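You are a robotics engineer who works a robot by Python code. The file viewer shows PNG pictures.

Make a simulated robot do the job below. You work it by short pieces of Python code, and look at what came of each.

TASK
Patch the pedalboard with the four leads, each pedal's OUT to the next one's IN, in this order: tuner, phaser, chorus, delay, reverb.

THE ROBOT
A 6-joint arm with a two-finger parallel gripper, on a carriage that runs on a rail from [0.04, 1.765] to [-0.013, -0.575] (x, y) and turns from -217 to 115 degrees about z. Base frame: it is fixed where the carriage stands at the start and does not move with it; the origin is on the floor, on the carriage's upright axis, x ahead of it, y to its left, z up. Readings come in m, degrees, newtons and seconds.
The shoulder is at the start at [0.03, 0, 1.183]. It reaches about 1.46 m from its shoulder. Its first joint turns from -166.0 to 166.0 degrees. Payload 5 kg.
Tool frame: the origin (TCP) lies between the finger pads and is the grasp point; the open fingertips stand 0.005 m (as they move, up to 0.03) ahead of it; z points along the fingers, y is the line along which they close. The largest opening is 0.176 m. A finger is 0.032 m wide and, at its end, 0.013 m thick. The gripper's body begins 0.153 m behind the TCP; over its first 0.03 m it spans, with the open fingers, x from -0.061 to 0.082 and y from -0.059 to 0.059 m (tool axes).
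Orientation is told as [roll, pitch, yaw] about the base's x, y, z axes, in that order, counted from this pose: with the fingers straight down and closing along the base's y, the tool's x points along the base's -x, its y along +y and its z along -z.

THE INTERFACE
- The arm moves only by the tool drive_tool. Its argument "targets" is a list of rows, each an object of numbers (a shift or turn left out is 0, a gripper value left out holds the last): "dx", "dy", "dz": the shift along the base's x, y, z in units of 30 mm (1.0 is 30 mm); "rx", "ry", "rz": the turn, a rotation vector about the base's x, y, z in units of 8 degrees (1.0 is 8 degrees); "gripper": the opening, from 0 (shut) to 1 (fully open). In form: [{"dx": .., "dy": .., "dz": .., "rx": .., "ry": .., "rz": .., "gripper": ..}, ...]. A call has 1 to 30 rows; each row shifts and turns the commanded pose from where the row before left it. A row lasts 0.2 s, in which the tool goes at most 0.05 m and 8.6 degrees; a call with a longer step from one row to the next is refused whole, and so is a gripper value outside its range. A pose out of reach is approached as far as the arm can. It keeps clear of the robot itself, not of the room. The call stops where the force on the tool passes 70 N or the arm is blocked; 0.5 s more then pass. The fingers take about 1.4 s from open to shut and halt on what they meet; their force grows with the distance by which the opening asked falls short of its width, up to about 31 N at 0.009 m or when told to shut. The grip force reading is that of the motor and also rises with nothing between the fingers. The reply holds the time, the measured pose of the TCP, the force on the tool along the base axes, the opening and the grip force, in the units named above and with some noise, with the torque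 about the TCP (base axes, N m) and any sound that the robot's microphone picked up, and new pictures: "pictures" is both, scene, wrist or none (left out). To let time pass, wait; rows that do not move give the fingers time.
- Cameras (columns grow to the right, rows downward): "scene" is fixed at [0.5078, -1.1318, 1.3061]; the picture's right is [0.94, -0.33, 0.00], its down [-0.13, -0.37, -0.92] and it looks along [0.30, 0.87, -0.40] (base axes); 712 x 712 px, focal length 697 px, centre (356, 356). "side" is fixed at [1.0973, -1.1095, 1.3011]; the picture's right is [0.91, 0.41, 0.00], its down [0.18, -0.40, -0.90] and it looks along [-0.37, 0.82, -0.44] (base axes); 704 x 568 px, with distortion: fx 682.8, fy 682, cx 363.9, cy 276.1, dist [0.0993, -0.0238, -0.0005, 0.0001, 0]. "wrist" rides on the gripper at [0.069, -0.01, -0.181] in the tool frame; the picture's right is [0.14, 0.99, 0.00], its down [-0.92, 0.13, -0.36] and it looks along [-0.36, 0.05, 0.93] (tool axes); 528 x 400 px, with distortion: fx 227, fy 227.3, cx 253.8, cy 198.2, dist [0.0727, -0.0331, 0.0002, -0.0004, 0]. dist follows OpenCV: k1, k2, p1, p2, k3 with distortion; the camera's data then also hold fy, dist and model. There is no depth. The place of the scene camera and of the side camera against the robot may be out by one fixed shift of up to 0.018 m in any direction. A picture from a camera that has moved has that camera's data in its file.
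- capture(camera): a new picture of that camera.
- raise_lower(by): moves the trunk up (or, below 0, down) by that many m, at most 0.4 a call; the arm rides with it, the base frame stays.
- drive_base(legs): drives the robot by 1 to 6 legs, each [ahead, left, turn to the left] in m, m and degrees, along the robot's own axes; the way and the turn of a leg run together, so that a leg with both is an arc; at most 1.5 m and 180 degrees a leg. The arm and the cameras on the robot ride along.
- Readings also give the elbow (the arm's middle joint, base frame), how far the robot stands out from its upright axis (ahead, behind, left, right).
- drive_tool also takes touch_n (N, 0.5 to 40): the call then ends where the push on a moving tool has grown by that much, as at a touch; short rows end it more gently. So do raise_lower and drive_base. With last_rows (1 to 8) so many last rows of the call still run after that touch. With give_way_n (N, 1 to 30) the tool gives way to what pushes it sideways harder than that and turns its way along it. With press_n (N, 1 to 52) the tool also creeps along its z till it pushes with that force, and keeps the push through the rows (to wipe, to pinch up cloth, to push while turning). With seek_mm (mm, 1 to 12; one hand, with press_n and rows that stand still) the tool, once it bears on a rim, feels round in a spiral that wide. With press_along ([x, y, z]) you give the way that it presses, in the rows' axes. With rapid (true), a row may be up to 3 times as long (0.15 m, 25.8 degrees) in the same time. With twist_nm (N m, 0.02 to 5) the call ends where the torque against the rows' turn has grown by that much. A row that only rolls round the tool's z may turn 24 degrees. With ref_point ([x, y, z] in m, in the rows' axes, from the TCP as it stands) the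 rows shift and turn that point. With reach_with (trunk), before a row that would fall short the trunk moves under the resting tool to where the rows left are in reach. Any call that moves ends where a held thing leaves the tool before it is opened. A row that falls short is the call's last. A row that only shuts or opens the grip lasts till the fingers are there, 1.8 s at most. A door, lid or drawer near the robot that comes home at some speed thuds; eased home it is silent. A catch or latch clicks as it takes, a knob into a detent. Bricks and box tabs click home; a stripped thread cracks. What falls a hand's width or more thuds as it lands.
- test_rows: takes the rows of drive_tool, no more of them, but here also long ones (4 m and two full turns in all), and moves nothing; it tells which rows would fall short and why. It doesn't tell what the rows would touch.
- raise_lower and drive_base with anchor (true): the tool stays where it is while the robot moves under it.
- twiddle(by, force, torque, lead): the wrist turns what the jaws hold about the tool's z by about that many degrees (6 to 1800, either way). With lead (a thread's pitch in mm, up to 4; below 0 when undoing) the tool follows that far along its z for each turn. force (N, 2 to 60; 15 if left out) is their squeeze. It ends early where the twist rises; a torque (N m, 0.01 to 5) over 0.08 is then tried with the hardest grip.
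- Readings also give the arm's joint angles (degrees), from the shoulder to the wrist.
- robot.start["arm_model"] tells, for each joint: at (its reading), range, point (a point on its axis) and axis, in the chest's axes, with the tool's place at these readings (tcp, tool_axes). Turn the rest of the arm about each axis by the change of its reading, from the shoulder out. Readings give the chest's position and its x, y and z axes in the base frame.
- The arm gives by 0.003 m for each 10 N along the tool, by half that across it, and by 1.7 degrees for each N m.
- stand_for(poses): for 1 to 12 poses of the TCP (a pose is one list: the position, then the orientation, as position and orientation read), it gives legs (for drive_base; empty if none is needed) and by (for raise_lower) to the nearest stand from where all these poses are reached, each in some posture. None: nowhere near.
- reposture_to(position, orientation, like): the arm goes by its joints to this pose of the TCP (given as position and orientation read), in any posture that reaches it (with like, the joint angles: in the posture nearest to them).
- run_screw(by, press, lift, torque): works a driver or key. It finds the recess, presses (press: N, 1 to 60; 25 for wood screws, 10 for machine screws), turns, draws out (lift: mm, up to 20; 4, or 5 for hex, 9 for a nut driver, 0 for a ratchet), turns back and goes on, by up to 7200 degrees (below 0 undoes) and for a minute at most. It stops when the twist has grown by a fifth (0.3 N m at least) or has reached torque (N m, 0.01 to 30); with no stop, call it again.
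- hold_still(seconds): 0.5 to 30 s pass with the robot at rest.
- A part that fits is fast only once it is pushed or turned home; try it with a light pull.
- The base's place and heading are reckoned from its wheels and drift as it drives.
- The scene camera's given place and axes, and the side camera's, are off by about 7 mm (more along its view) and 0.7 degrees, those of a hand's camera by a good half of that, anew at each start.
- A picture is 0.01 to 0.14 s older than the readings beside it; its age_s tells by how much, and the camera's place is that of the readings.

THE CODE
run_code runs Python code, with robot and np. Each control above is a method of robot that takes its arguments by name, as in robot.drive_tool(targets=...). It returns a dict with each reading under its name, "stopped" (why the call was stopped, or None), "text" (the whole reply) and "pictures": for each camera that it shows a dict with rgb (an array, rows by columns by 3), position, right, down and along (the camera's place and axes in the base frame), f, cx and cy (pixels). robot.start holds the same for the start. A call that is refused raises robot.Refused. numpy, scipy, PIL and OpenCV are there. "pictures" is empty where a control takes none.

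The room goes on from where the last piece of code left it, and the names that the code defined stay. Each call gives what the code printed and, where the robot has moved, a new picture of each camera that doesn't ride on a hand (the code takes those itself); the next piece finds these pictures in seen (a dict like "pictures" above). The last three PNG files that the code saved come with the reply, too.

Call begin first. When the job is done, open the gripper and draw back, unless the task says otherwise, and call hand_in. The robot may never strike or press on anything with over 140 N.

Request:
begin()

```text
The code runs in /workdir/runs/start0.
t: 0.0
position: [0.5771, -0.619, 1.0868]
orientation: [0.0, 0.0, -0.1]
contact_force: [-0.3, -0.1, 0.0]
torque: [0.01, -0.01, 0.0]
gripper_width: 0.1759
gripper_force: 0.0
joint angles: [48.5, 37.0, 0.0, 90.9, 0.0, 52.0, -48.5]
elbow: [0.3134, -0.319, 1.6764]
trunk travel left (down, up): [-0.15, 0.2]
robot x, y, heading: [-0.0025, 0.0011, 0.3]
stands out: [0.647, 0.247, 1.998, 0.808]
chest position: [-0.0006, -0.0002, 1.1832]
chest axes: [[1.0, 0.0, 0.0], [0.0, 1.0, 0.0], [0.0, 0.0, 1.0]]
at 0 s; pictures: scene, side
```

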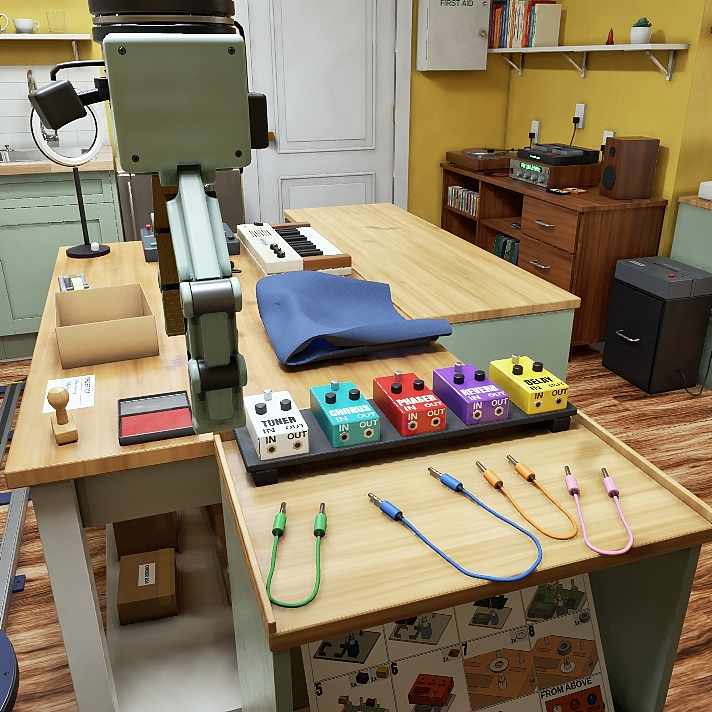

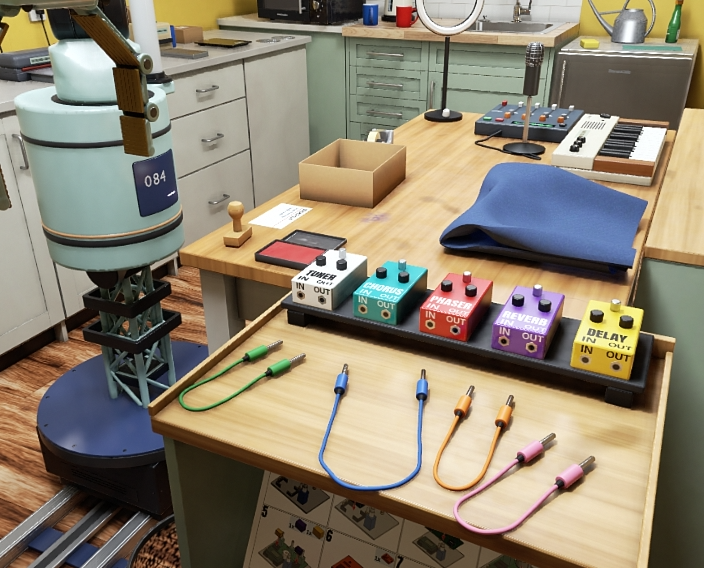

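```python
import json
from PIL import Image
s=robot.start
for k,v in s.items():
    if k!='pictures': print(k, v)
for k,p in s['pictures'].items():
    print(k,{a:b for a,b in p.items() if a!='rgb'})
r=robot.capture(camera='wrist')
print(r.keys())
p=r['pictures']['wrist']
print({a:b for a,b in p.items() if a!='rgb'})
Image.fromarray(p['rgb']).resize((1056,800),Image.LANCZOS).save('w.png')
im=Image.fromarray(s['pictures']['scene']['rgb']).crop((220,330,712,660)).resize((1476,990),Image.LANCZOS);im.save('a.png')
im=Image.fromarray(s['pictures']['side']['rgb']).crop((150,230,700,568)).resize((1650,1014),Image.LANCZOS);im.save('b.png')
```

```text
stopped None
text t: 0.0
position: [0.5771, -0.619, 1.0868]
orientation: [0.0, 0.0, -0.1]
contact_force: [-0.3, -0.1, 0.0]
torque: [0.01, -0.01, 0.0]
gripper_width: 0.1759
gripper_force: 0.0
joint angles: [48.5, 37.0, 0.0, 90.9, 0.0, 52.0, -48.5]
elbow: [0.3134, -0.319, 1.6764]
trunk travel left (down, up): [-0.15, 0.2]
robot x, y, heading: [-0.0025, 0.0011, 0.3]
stands out: [0.647, 0.247, 1.998, 0.808]
chest position: [-0.0006, -0.0002, 1.1832]
chest axes: [[1.0, 0.0, 0.0], [0.0, 1.0, 0.0], [0.0, 0.0, 1.0]]
t 0.0
position [0.5771, -0.619, 1.0868]
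orientation [0.0, 0.0, -0.1]
contact_force [-0.3, -0.1, 0.0]
torque [0.01, -0.01, 0.0]
gripper_width 0.1759
gripper_force 0.0
joint angles [48.5, 37.0, 0.0, 90.9, 0.0, 52.0, -48.5]
elbow [0.3134, -0.319, 1.6764]
trunk travel left (down, up) [-0.15, 0.2]
robot x, y, heading [-0.0025, 0.0011, 0.3]
stands out [0.647, 0.247, 1.998, 0.808]
chest position [-0.0006, -0.0002, 1.1832]
chest axes [[1.0, 0.0, 0.0], [0.0, 1.0, 0.0], [0.0, 0.0, 1.0]]
arm_model {'at': [48.55, 37.04, 0.0, 90.95, -0.01, 52.01, -48.54], 'range': [[-164.0, 164.0], [-84.0, 118.0], [0.0, 0.0], [2.0, 147.0], [-164.0, 164.0], [-115.0, 115.0], [-172.0, 172.0]], 'point': [[0.03, 0.0, -0.178], [0.03, 0.0, 0.0], [0.1077, -0.088, 0.1556], [0.3128, -0.3202, 0.4914], [0.4097, -0.4299, 0.4343], [0.5766, -0.6188, 0.2374], [0.5766, -0.6188, 0.1674]], 'axis': [[0.0, 0.0, -1.0], [0.7495, 0.662, 0.0], [0.0, 0.0, 0.0], [0.7495, 0.662, 0.0], [0.5218, -0.5907, -0.6155], [0.7494, 0.6621, -0.0001], [0.0, -0.0001, -1.0]], 'slides': [False, False, False, False, False, False, False], 'tcp': [0.5766, -0.6189, -0.0956], 'tool_axes': [[-1.0, 0.0, 0.0], [0.0, 1.0, -0.0001], [0.0, -0.0001, -1.0]]}
scene {'position': array([ 0.5078, -1.1318,  1.3061]), 'right': array([ 0.9432, -0.3322,  0.    ]), 'down': array([-0.1317, -0.3738, -0.9181]), 'along': array([ 0.305 ,  0.866 , -0.3963]), 'f': 697.3, 'cx': 356.0, 'cy': 356.0, 'age_s': 0.031}
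wrist {'position': array([ 0.5085, -0.6266,  1.2691]), 'right': array([-0.139 ,  0.9903,  0.001 ]), 'down': array([0.9229, 0.1291, 0.3629]), 'along': array([ 0.3592,  0.0513, -0.9318]), 'f': 227.0, 'cx': 253.8, 'cy': 198.2, 'fy': 227.3, 'dist': array([ 0.0727, -0.0331,  0.0002, -0.0004,  0.    ]), 'model': 'radial', 'age_s': 0.025}
side {'position': array([ 1.0973, -1.1095,  1.3011]), 'right': array([0.9116, 0.411 , 0.    ]), 'down': array([ 0.1803, -0.3999, -0.8986]), 'along': array([-0.3694,  0.8192, -0.4387]), 'f': 682.8, 'cx': 363.9, 'cy': 276.1, 'fy': 682.0, 'dist': array([ 0.0993, -0.0238, -0.0005,  0.0001,  0.    ]), 'model': 'radial', 'age_s': 0.017}
dict_keys(['stopped', 'text', 'taken', 'pictures'])
{'position': array([ 0.5085, -0.6266,  1.2691]), 'right': array([-0.139 ,  0.9903,  0.001 ]), 'down': array([0.9229, 0.1291, 0.3629]), 'along': array([ 0.3592,  0.0513, -0.9318]), 'f': 227.0, 'cx': 253.8, 'cy': 198.2, 'fy': 227.3, 'dist': array([ 0.0727, -0.0331,  0.0002, -0.0004,  0.    ]), 'model': 'radial', 'age_s': 0.025}
at 0 s; pictures: w.png, a.png, b.png
```

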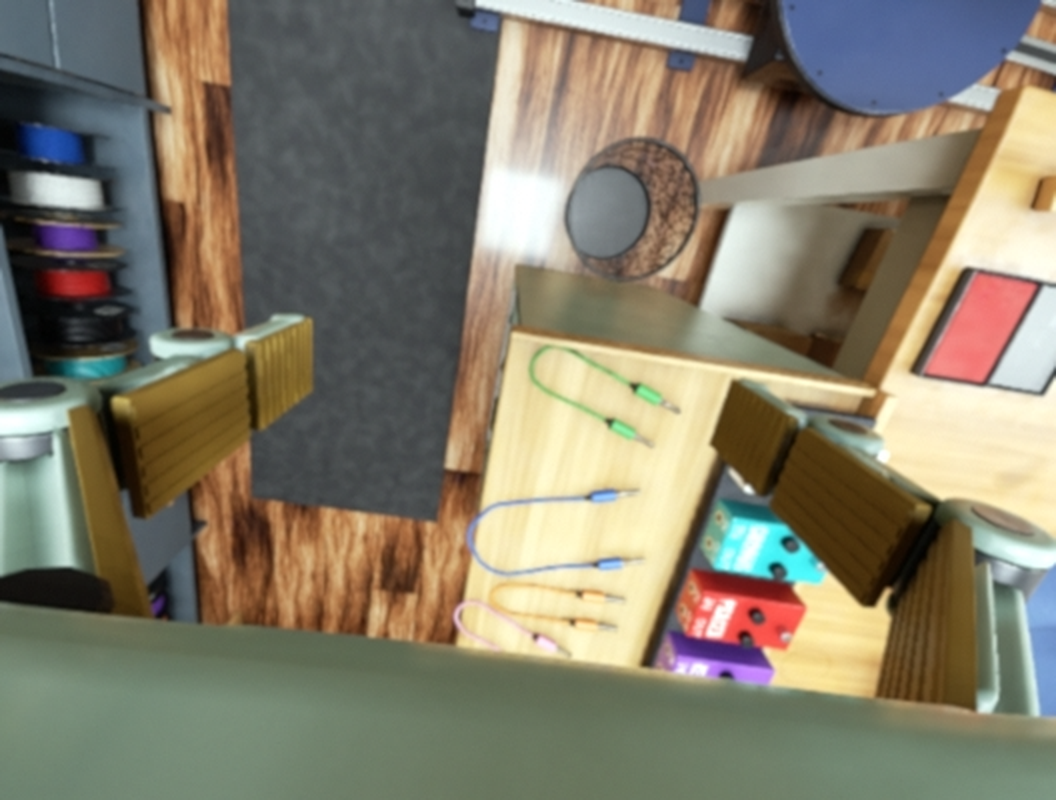

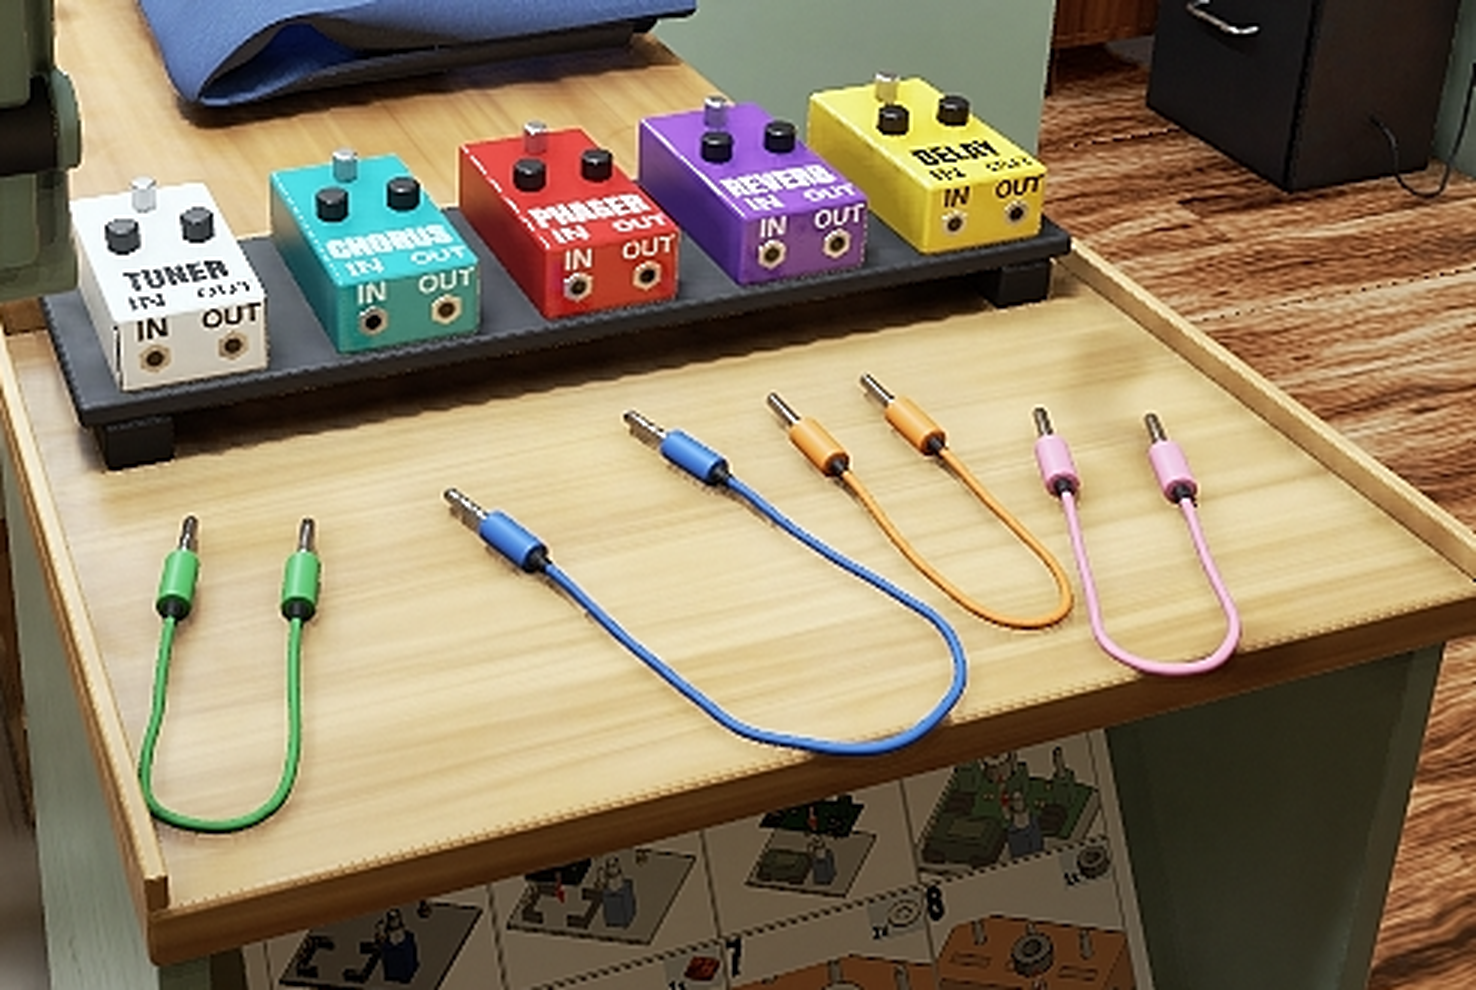

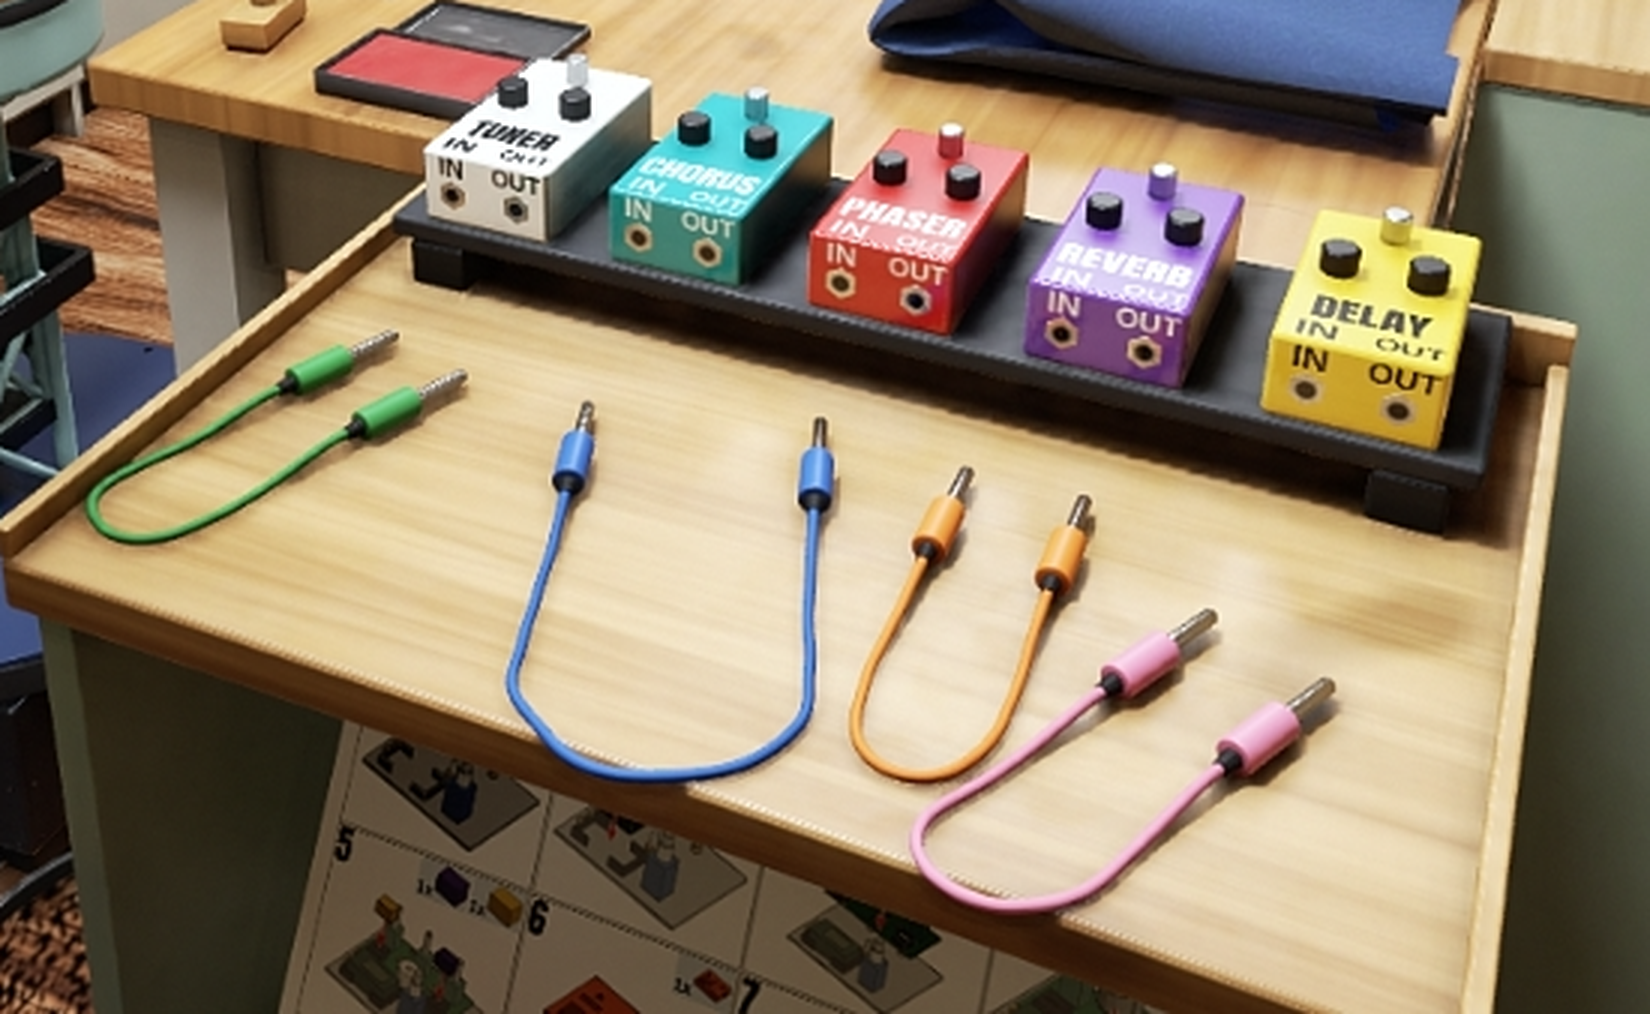

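```python
import cv2
from scipy.spatial.transform import Rotation as Rot
np.set_printoptions(precision=4,suppress=True,linewidth=150)
def camK(p):
    K=np.array([[p['f'],0,p['cx']],[0,p.get('fy',p['f']),p['cy']],[0,0,1.]])
    d=np.array(p.get('dist',np.zeros(5)),float)
    R=np.array([p['right'],p['down'],p['along']],float)
    U,_,Vt=np.linalg.svd(R);R=U@Vt
    return K,d,R,np.array(p['position'],float)
def ray(p,uv):
    K,d,R,c=camK(p)
    x=cv2.undistortPointsIter(np.array([[uv]],float),K,d,None,None,(3,100,1e-9))[0,0]
    v=R.T@np.array([x[0],x[1],1]);return c,v/np.linalg.norm(v)
def proj(p,X):
    K,d,R,c=camK(p)
    X=np.atleast_2d(np.array(X,float))
    o,_=cv2.projectPoints((X-c)@R.T,np.zeros(3),np.zeros(3),K,d)
    return o[:,0,:] if len(X)>1 else o[0,0]
def tri(obs):
    A=np.zeros((3,3));b=np.zeros(3);rs=[]
    for p,uv in obs:
        c,v=ray(p,uv);M=np.eye(3)-np.outer(v,v);A+=M;b+=M@c;rs.append((c,M))
    X=np.linalg.solve(A,b)
    return X,[float(np.linalg.norm(M@(X-c))) for c,M in rs]
def onz(p,uv,z):
    c,v=ray(p,uv);return c+v*(z-c[2])/v[2]
SC=s['pictures']['scene'];SD=s['pictures']['side'];W0=p
a=lambda u,v:(220+(u+.5)/3-.5,330+(v+.5)/3-.5)
b=lambda u,v:(150+(u+.5)/3-.5,230+(v+.5)/3-.5)
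pts={'tIN':((155,357),(452,194)),'tOUT':((233,344),(516,209)),'cIN':((373,320),(638,237)),'cOUT':((447,309),(707,252)),
'pIN':((578,286),(841,283)),'pOUT':((647,274),(916,299)),'rIN':((772,253),(1061,332)),'rOUT':((838,243),(1144,351)),'dIN':((955,222),(1305,389)),'dOUT':((1016,212),(1398,410)),
'g1tip':((191,518),(397,335)),'g1back':((173,612),(285,384)),'g2tip':((308,520),(465,375)),'g2back':((296,612),(353,430)),
'b1tip':((447,491),(588,403)),'b1back':((543,564),(567,487)),'b2tip':((627,414),(821,419)),'b2back':((722,477),(815,504)),
'o1tip':((772,396),(967,468)),'o1back':((840,470),(926,553)),'o2tip':((865,377),(1086,497)),'o2back':((937,447),(1049,586)),
'p1tip':((1040,410),(1215,613)),'p1back':((1064,487),(1108,688)),'p2tip':((1151,415),(1332,682)),'p2back':((1185,495),(1225,764)),
'tunerTR':((264,283),(549,178)),'tunerBR':((268,367),(546,241)),'tunerBL':((122,388),(428,216)),
'delayBL':((921,252),(1263,408)),'delayBR':((1039,234),(1437,449)),'tableFL':((150,915),(5,568))}
P0={}
for k,(u,v) in pts.items():
    X,e=tri([(SC,a(*u)),(SD,b(*v))]);P0[k]=X;print(k,X,np.round(e,4))
```

```text
tIN [ 0.662  -0.3659  0.8485] [0.005 0.005]
tOUT [ 0.6962 -0.3662  0.8483] [0.0049 0.0049]
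cIN [ 0.7593 -0.3676  0.8485] [0.0047 0.0047]
cOUT [ 0.7936 -0.3686  0.8486] [0.0051 0.0051]
pIN [ 0.857  -0.3686  0.8482] [0.0048 0.0048]
pOUT [ 0.8911 -0.3692  0.8486] [0.0049 0.0049]
rIN [ 0.9541 -0.3714  0.8493] [0.0048 0.0048]
rOUT [ 0.9884 -0.3725  0.8494] [0.0051 0.0051]
dIN [ 1.0514 -0.3738  0.8497] [0.0045 0.0045]
dOUT [ 1.0857 -0.3737  0.8493] [0.0046 0.0046]
g1tip [ 0.662  -0.4214  0.8026] [0.0044 0.0044]
g1back [ 0.6402 -0.4806  0.8046] [0.005 0.005]
g2tip [ 0.707  -0.4387  0.8027] [0.0045 0.0045]
g2back [ 0.6847 -0.4964  0.8036] [0.0041 0.0041]
b1tip [ 0.7676 -0.4391  0.8038] [0.005 0.005]
b1back [ 0.7863 -0.498   0.8035] [0.0053 0.0053]
b2tip [ 0.864  -0.4097  0.804 ] [0.0052 0.0052]
b2back [ 0.8819 -0.4666  0.803 ] [0.0053 0.0053]
o1tip [ 0.931  -0.4199  0.8052] [0.005 0.005]
o1back [ 0.9317 -0.4788  0.8032] [0.0053 0.0053]
o2tip [ 0.9796 -0.4188  0.8047] [0.0051 0.0051]
o2back [ 0.9797 -0.4786  0.8037] [0.0049 0.0049]
p1tip [ 1.0388 -0.469   0.8043] [0.0049 0.0049]
p1back [ 1.0121 -0.5245  0.8042] [0.004 0.004]
p2tip [ 1.0822 -0.4897  0.8047] [0.0047 0.0047]
p2back [ 1.0556 -0.5465  0.805 ] [0.0044 0.0044]
tunerTR [ 0.7124 -0.3617  0.8693] [0.0018 0.0018]
tunerBR [ 0.7113 -0.3662  0.8342] [0.0053 0.0053]
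tunerBL [ 0.6474 -0.364   0.8338] [0.004 0.004]
delayBL [ 1.0367 -0.3699  0.8342] [0.0046 0.0046]
delayBR [ 1.1017 -0.3723  0.8344] [0.0051 0.0051]
tableFL [ 0.5997 -0.6159  0.7911] [0.0033 0.0033]
at 0 s; pictures: none, as the robot has not moved
```

```python
import time
def plen(pp): 
    X=np.array([onz(SD,b(*q),0.804) for q in pp]);return np.linalg.norm(np.diff(X,axis=0),axis=1).sum()
print('green',plen([(285,384),(200,437),(120,472),(93,500),(97,525),(130,540),(190,528),(270,486),(353,430)]))
print('blue',plen([(567,487),(545,560),(514,670),(517,710),(560,755),(610,775),(680,776),(760,757),(803,720),(810,620),(815,504)]))
print('orange',plen([(926,553),(890,630),(858,700),(860,745),(885,770),(925,777),(975,758),(1005,715),(1030,640),(1049,586)]))
print('pink',plen([(1108,688),(1030,755),(935,812),(915,850),(935,885),(990,905),(1060,900),(1120,862),(1170,812),(1225,764)]))
R0=np.diag([-1.,1,-1])
def RM(o): return Rot.from_euler('xyz',o,degrees=True).as_matrix()@R0
last=dict(s)
def brief(r):
    print('pos',np.array(r['position']),'ori',r['orientation'],'F',r['contact_force'],'T',r['torque'],'w',r['gripper_width'],'gf',r['gripper_force'],'stop',r['stopped'])
def rows_to(p0,o0,p1,o1,step=0.03,astep=6,grip=None):
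    d=np.array(p1,float)-np.array(p0,float)
    rv=np.degrees(Rot.from_matrix(RM(o1)@RM(o0).T).as_rotvec())
    n=int(max(1,np.ceil(np.linalg.norm(d)/step),np.ceil(np.linalg.norm(rv)/astep)))
    row=dict(dx=d[0]/n/.03,dy=d[1]/n/.03,dz=d[2]/n/.03,rx=rv[0]/n/8,ry=rv[1]/n/8,rz=rv[2]/n/8)
    row={k:float(v) for k,v in row.items()}
    if grip is not None: row['gripper']=float(grip)
    return [dict(row) for _ in range(n)]
def drive(rows,**kw):
    global last
    for i in range(0,len(rows),30):
        r=robot.drive_tool(targets=rows[i:i+30],**kw);last=r
        if r['stopped']: break
    return r
def goto(p1,o1=None,step=0.03,astep=6,grip=None,quiet=False,**kw):
    if o1 is None:o1=last['orientation']
    r=drive(rows_to(last['position'],last['orientation'],p1,o1,step,astep,grip),**kw)
    if not quiet: brief(r)
    return r
def shift(d,step=0.02,grip=None,quiet=False,**kw):
    r=drive(rows_to([0,0,0],[0,0,0],d,[0,0,0],step,6,grip),**kw)
    if not quiet: brief(r)
    return r
def still(t=0.5):
    global last
    last=robot.hold_still(seconds=t);return last
LOG=[]
def snap(cams=('wrist',),t=0.5):
    r=still(t);e={'pos':np.array(r['position']),'ori':np.array(r['orientation']),'w':r['gripper_width'],'F':r['contact_force']}
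    for c in cams: e[c]=robot.capture(camera=c)['pictures'][c]
    LOG.append(e);print('snap',len(LOG)-1,e['pos'],e['ori'],e['w'],e['F']);return e
def show(p,name,box=None,k=2):
    im=Image.fromarray(p['rgb'] if isinstance(p,dict) else p)
    if box: im=im.crop(box)
    im.resize((im.width*k,im.height*k),Image.BICUBIC).save(name)
print(robot.test_rows(targets=rows_to(s['position'],s['orientation'],[0.8,-0.48,1.0],[0,0,90]))['text'])
r=goto([0.8,-0.48,1.0],[0,0,90]);print(r['text'])
e=snap(('wrist','scene','side'));show(e['wrist'],'w.png')
```

```text
green 0.25428173343639304
blue 0.38130591376175427
orange 0.2608144922044212
pink 0.254744526605125
every row is in reach
pos [ 0.7969 -0.4791  1.003 ] ori [0.2, -0.1, 90.2] F [-1.4, 0.1, 0.0] T [0.05, 0.03, 0.01] w 0.1759 gf 0.1 stop None
t: 3.9
position: [0.7969, -0.4791, 1.003]
orientation: [0.2, -0.1, 90.2]
contact_force: [-1.4, 0.1, 0.0]
torque: [0.05, 0.03, 0.01]
gripper_width: 0.1759
gripper_force: 0.1
joint angles: [31.9, 47.3, 0.0, 80.8, 0.0, 52.1, -122.0]
elbow: [0.4642, -0.2679, 1.5908]
joints allow a turn about the tool's z of: [290.0, -50.0]
trunk travel left (down, up): [-0.15, 0.2]
robot x, y, heading: [-0.0025, 0.0011, 0.3]
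stands out: [0.918, 0.247, 1.998, 0.808]
chest position: [-0.0006, -0.0003, 1.1832]
chest axes: [[1.0, -0.0001, 0.0], [0.0001, 1.0, 0.0001], [0.0, -0.0001, 1.0]]
snap 0 [ 0.797  -0.4787  1.0026] [ 0.1 -0.2 90.2] 0.1759 [-0.1, -0.4, 0.4]
at 4 s; pictures: scene, side, w.png
```

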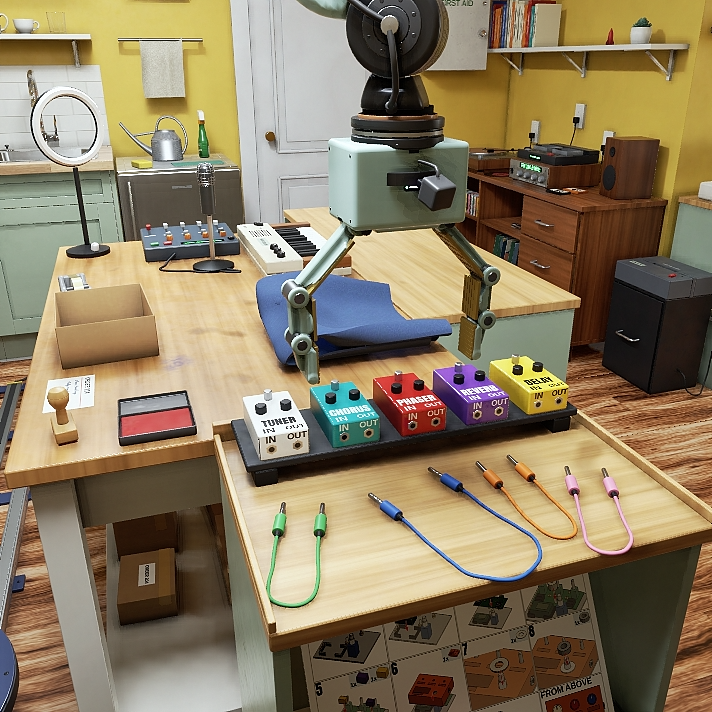

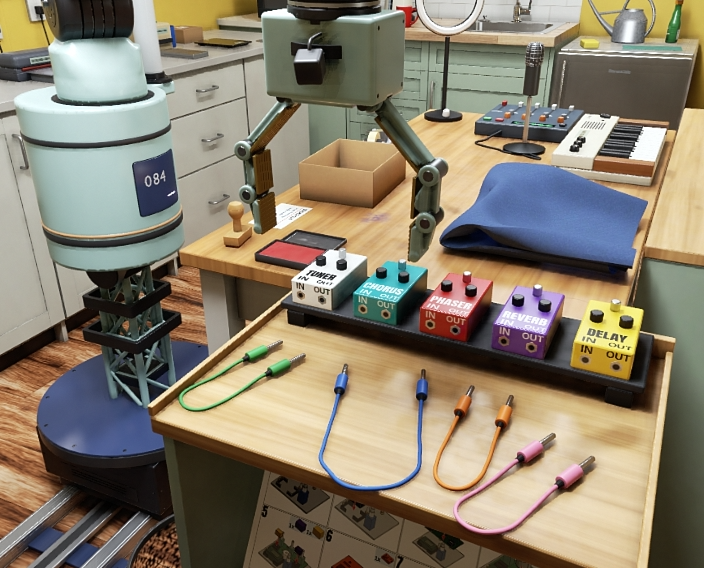

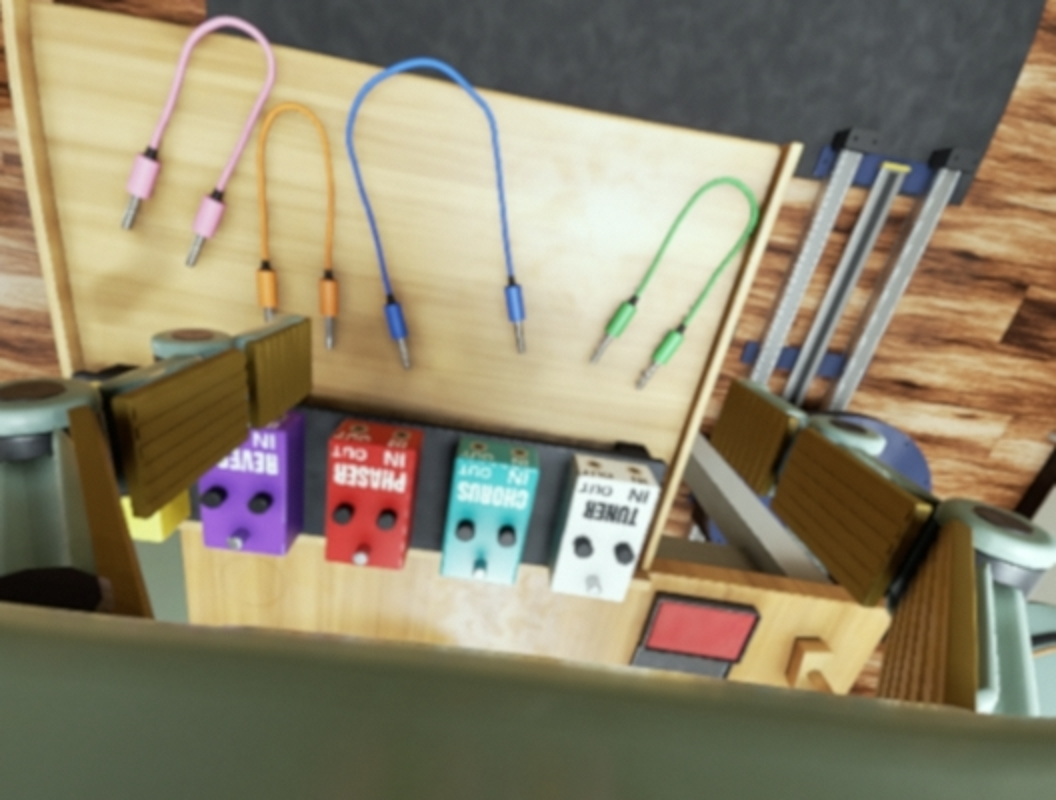

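```python
def grip(w,**kw):
    r=drive([dict(gripper=float(np.clip(w/0.176,0,1)))],**kw);brief(r);return r
grip(0.015)
e=snap(('wrist','scene','side'));show(e['wrist'],'w.png')
for c,n in(('scene','a.png'),('side','b.png')):
    u=proj(e[c],e['pos']);print(u)
    x,y=int(u[0]),int(u[1])
    im=np.array(Image.fromarray(e[c]['rgb']).crop((x-90,y-150,x+90,y+60)).resize((900,1050),Image.BICUBIC))
    for dz in (0,-0.01,-0.02,-0.03):
        q=(proj(e[c],e['pos']+[0,0,dz])-[x-90,y-150]+.5)*5
        cv2.circle(im,(int(q[0]),int(q[1])),3,(255,0,0),-1)
    Image.fromarray(im).save(n)
```

```text
pos [ 0.797  -0.4787  1.0026] ori [0.1, -0.2, 90.1] F [-0.3, 0.4, 0.7] T [0.02, 0.0, -0.01] w 0.0149 gf 0.0 stop None
snap 1 [ 0.797  -0.4787  1.0026] [ 0.1 -0.2 90.1] 0.0149 [0.8, -0.4, -0.4]
[406.2828 352.7949]
[350.8681 241.7676]
at 7 s; pictures: scene, side, w.png, a.png, b.png
```

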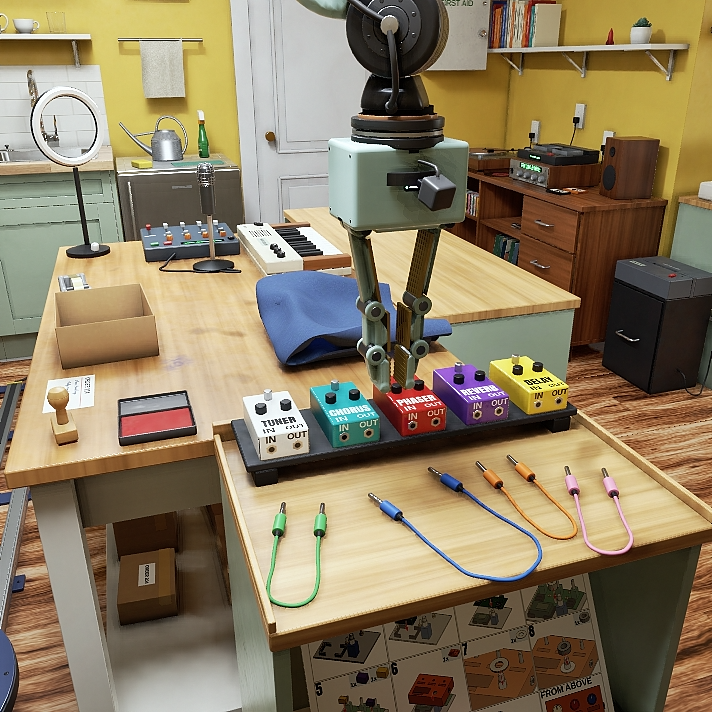

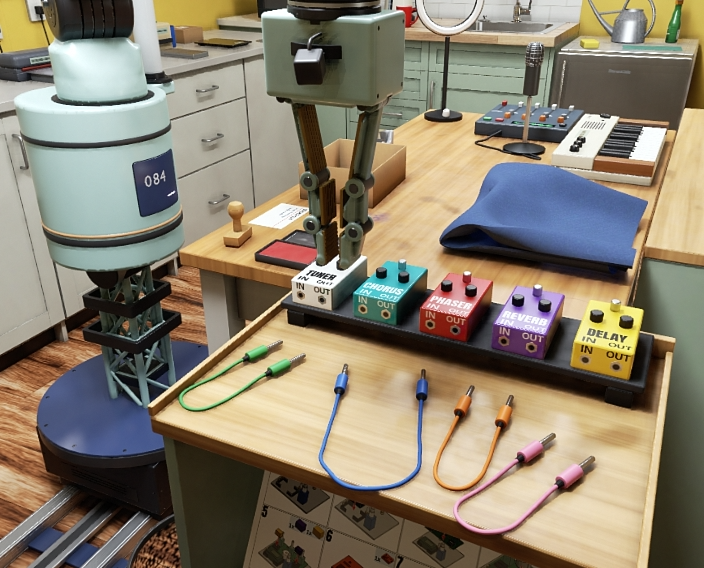

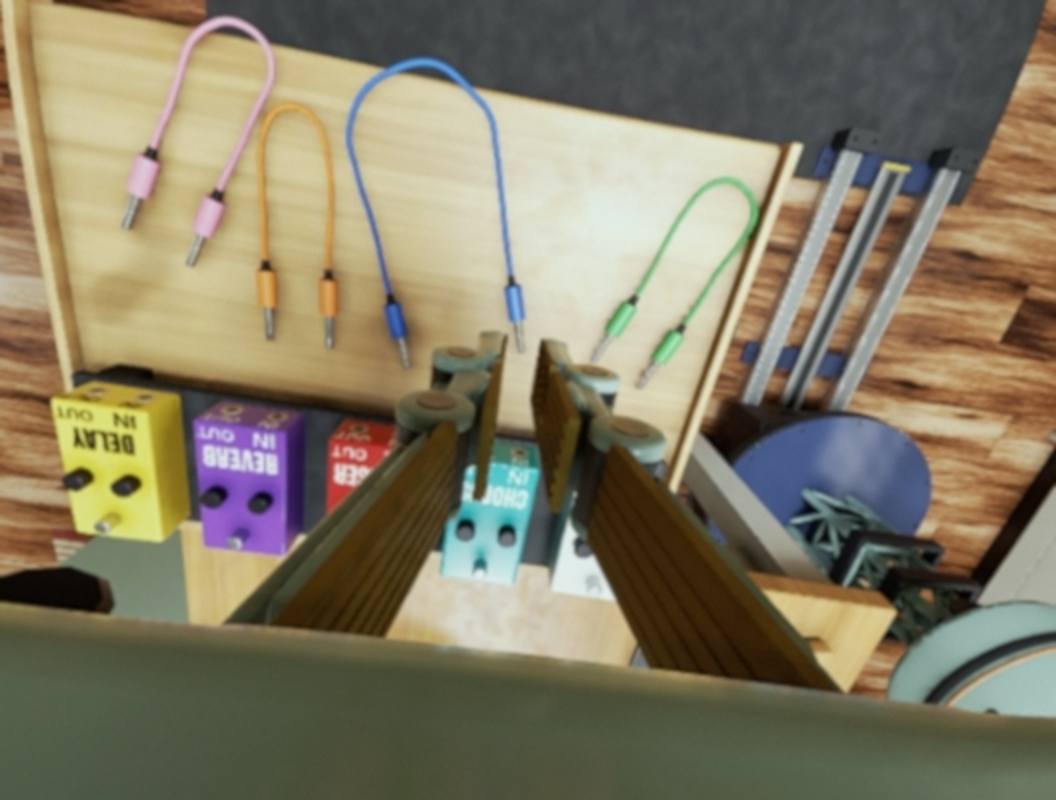

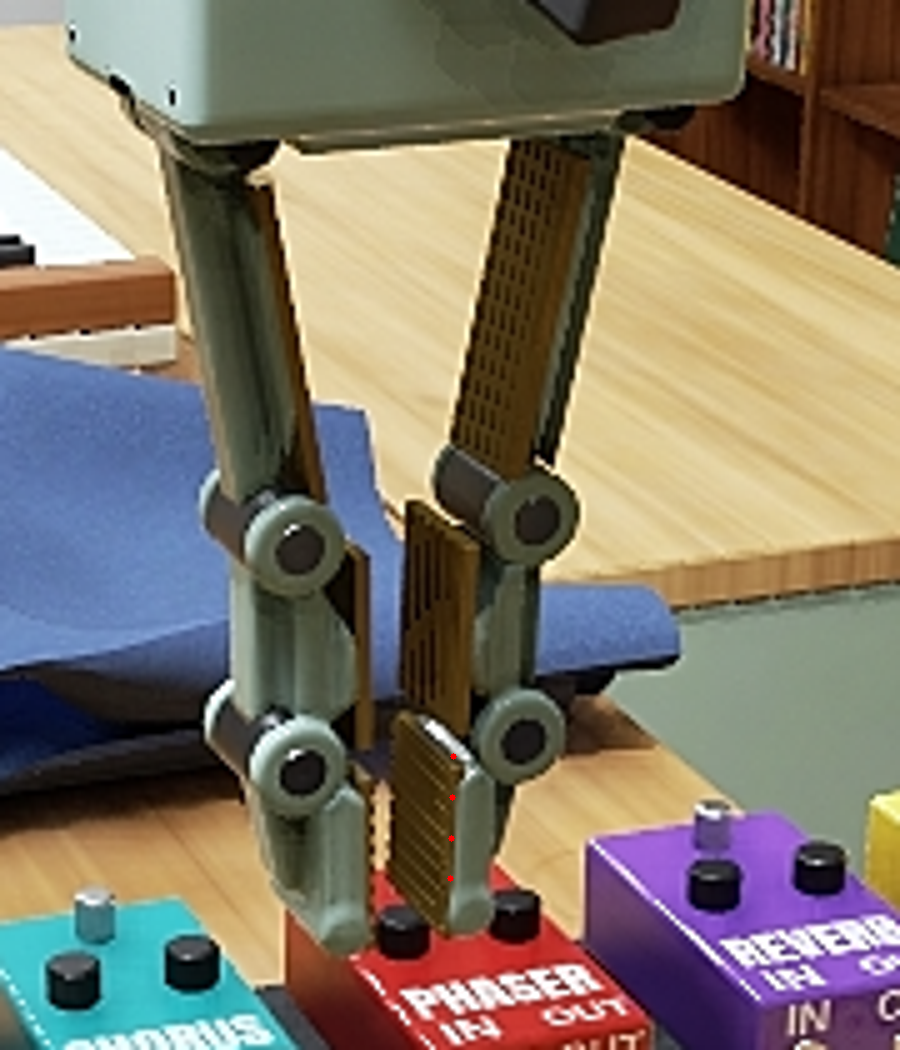

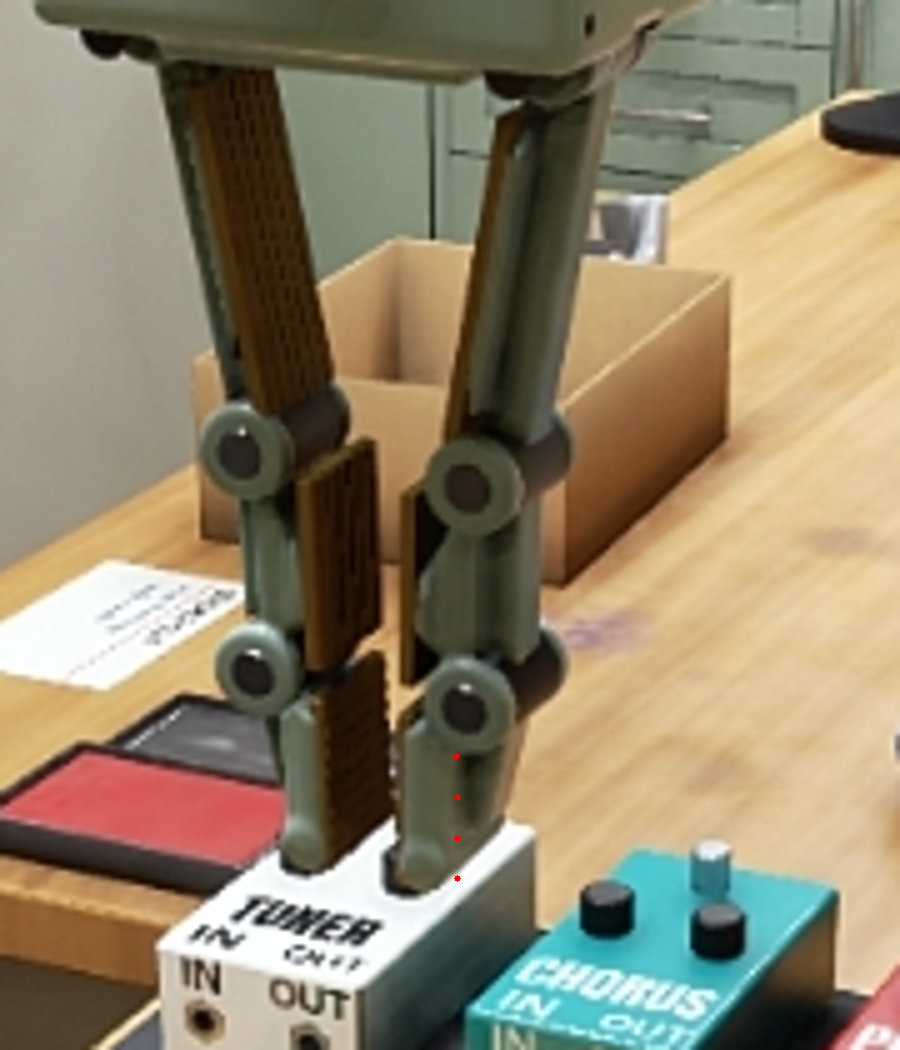

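```python
def ORI(yaw=90,tilt=0,lean=0):
    # yaw about z, then tilt about base x (fingers toward +y), lean about base y
    M=Rot.from_euler('y',lean,degrees=True)*Rot.from_euler('x',tilt,degrees=True)*Rot.from_euler('z',yaw,degrees=True)
    return list(M.as_euler('xyz',degrees=True))
grip(0.176)
views=[([0.70,-0.43,0.92],ORI(90,35)),([0.79,-0.43,0.92],ORI(90,35)),([0.885,-0.43,0.92],ORI(90,35)),([0.98,-0.43,0.92],ORI(90,35)),([1.06,-0.43,0.92],ORI(90,35))]
for P,o in views:
    t=robot.test_rows(targets=rows_to(last['position'],last['orientation'],P,o))['text'];print(t)
    if 'every row' not in t: break
    goto(P,o);e=snap(('wrist','scene','side'))
def sheet(es,name,cam='wrist',k=1,cols=3):
    ims=[e[cam]['rgb'] for e in es]
    while len(ims)%cols: ims.append(np.zeros_like(ims[0]))
    show(np.vstack([np.hstack(ims[i:i+cols]) for i in range(0,len(ims),cols)]),name,k=k)
sheet(LOG[2:],'a.png');show(LOG[4]['wrist'],'w.png',k=3)
```

```text
pos [ 0.797  -0.4787  1.0026] ori [0.1, -0.2, 90.1] F [0.3, -0.4, -0.4] T [-0.02, 0.0, -0.01] w 0.1757 gf 0.0 stop None
every row is in reach
pos [ 0.702  -0.4307  0.9175] ori [0.0, -34.9, 89.8] F [-1.1, -0.9, -0.1] T [0.04, 0.04, 0.02] w 0.1757 gf 0.2 stop None
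snap 2 [ 0.7019 -0.4306  0.9175] [  0.1 -34.9  89.8] 0.1757 [0.3, -1.2, 0.4]
every row is in reach
pos [ 0.7889 -0.4299  0.9204] ori [0.4, -35.1, 90.3] F [-0.2, 0.3, -0.3] T [0.05, 0.0, 0.04] w 0.1757 gf 0.0 stop None
snap 3 [ 0.7889 -0.4301  0.9205] [ -0.3 -34.9  90.3] 0.1757 [0.2, -0.2, -0.1]
every row is in reach
pos [ 0.885  -0.43    0.9215] ori [0.4, -34.9, 89.7] F [0.8, 0.0, -0.7] T [0.05, 0.0, -0.01] w 0.1757 gf 0.0 stop None
snap 4 [ 0.885  -0.43    0.9218] [  0.1 -34.9  89.8] 0.1757 [0.8, 1.0, 1.0]
would fall short: row 4 (row 4: the arm is stretched; short by 0.015 m and 0.0 degrees; no clear posture reaches the last pose from here; it does with the tool turned by [0.0, -25.0, -17.0] degrees about the base axes; with reach_with the robot looks for a place from which the rows are in reach)
at 14 s; pictures: scene, side, a.png, w.png
```

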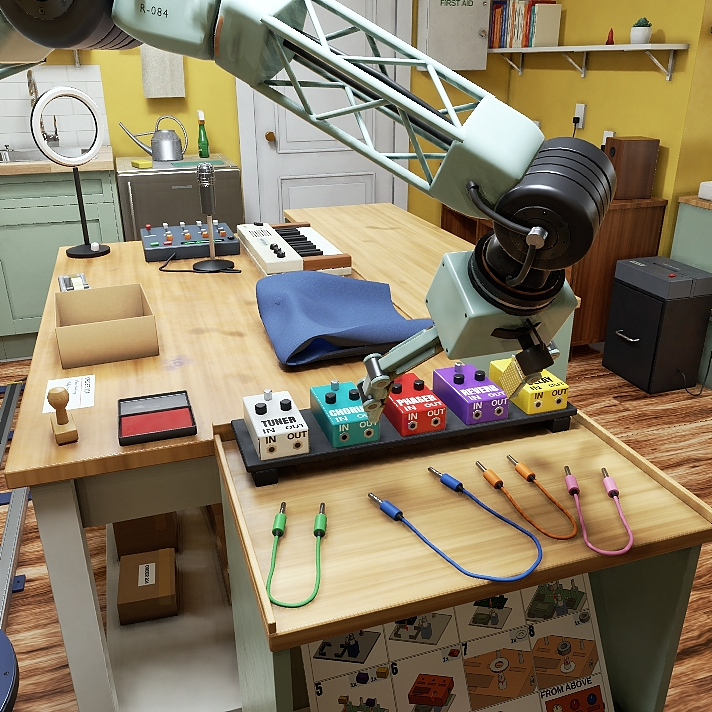

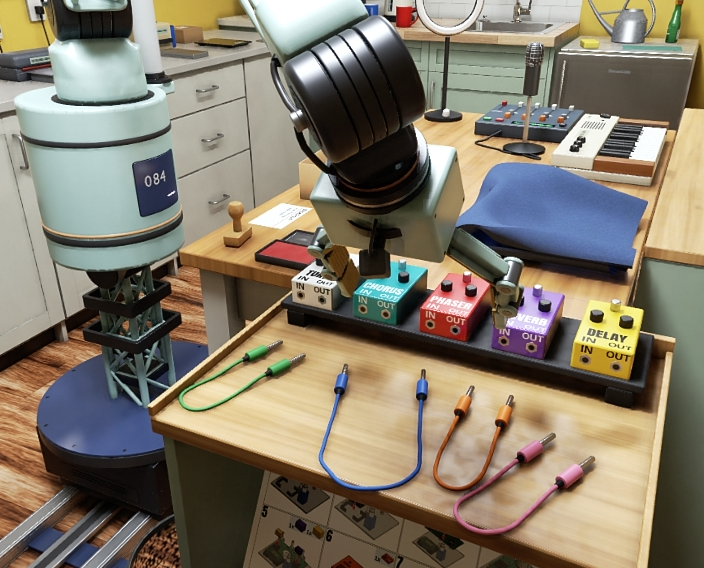

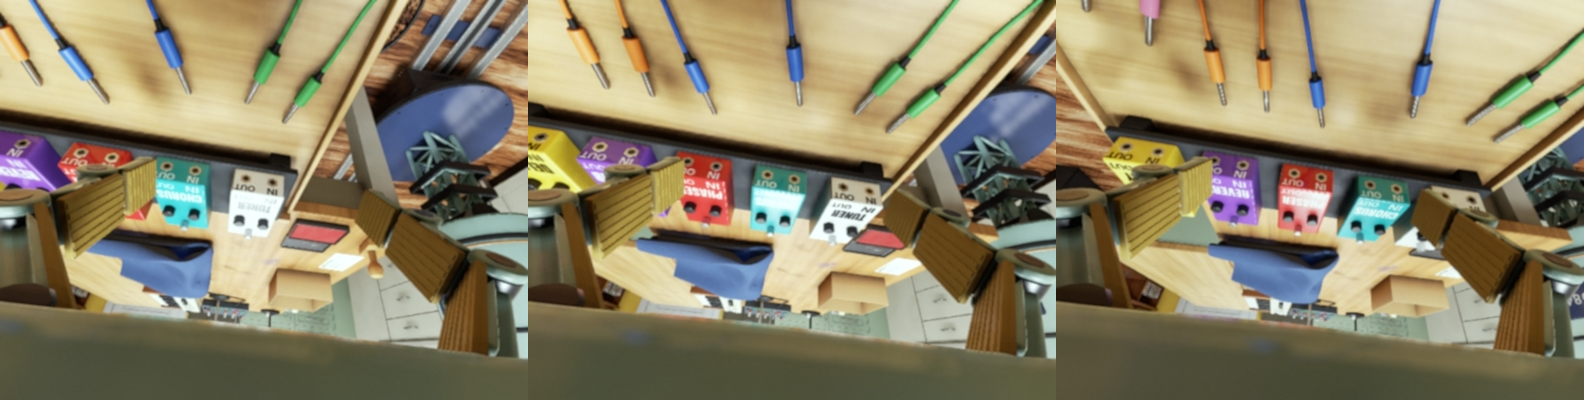

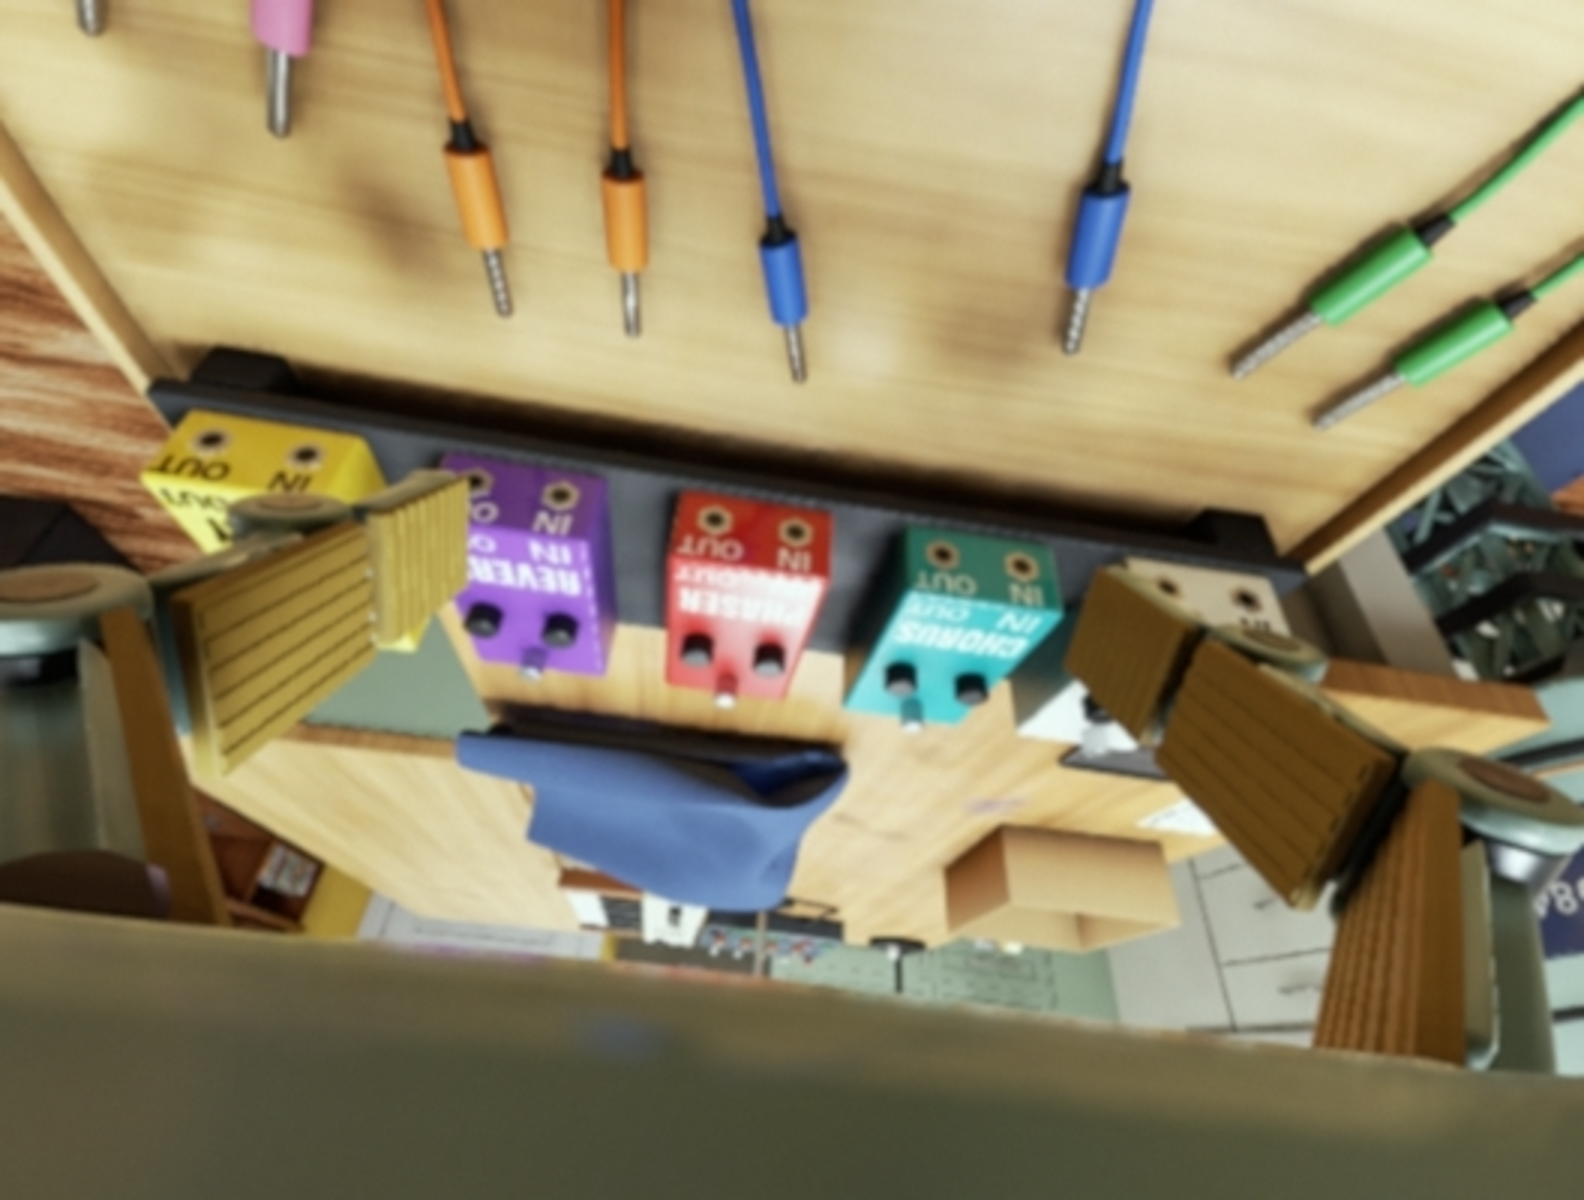

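```python
print('bin',onz(W0,(632/2,207/2),0.28),onz(W0,(632/2,138/2),0.28))
goto([0.85,-0.45,1.02],ORI(90,0))
r=robot.drive_base(legs=[[-0.0097,-0.43,0]],anchor=True);last=r;print(r['text'])
```

```text
bin [ 0.4563 -0.3834  0.28  ] [ 0.3417 -0.4127  0.28  ]
pos [ 0.8502 -0.45    1.0198] ori [-0.1, -0.3, 90.1] F [-1.0, 0.5, 0.8] T [-0.01, -0.04, -0.01] w 0.1757 gf 0.0 stop None
t: 25.2
position: [0.8525, -0.4469, 1.0199]
orientation: [0.1, -0.2, 90.4]
contact_force: [0.3, -0.5, 0.4]
torque: [0.01, 0.0, -0.02]
gripper_width: 0.1757
gripper_force: 0.1
joint angles: [1.4, 40.9, 0.0, 92.7, 0.2, 46.4, -91.7]
elbow: [0.4791, -0.4421, 1.6453]
trunk travel left (down, up): [-0.15, 0.2]
robot x, y, heading: [-0.0093, -0.4307, 0.4]
stands out: [0.981, 0.247, 2.43, 0.376]
chest position: [-0.0091, -0.4324, 1.1824]
chest axes: [[1.0, 0.005, 0.0], [-0.005, 1.0, 0.0], [0.0, 0.0, 1.0]]
at 25 s; pictures: scene, side
```

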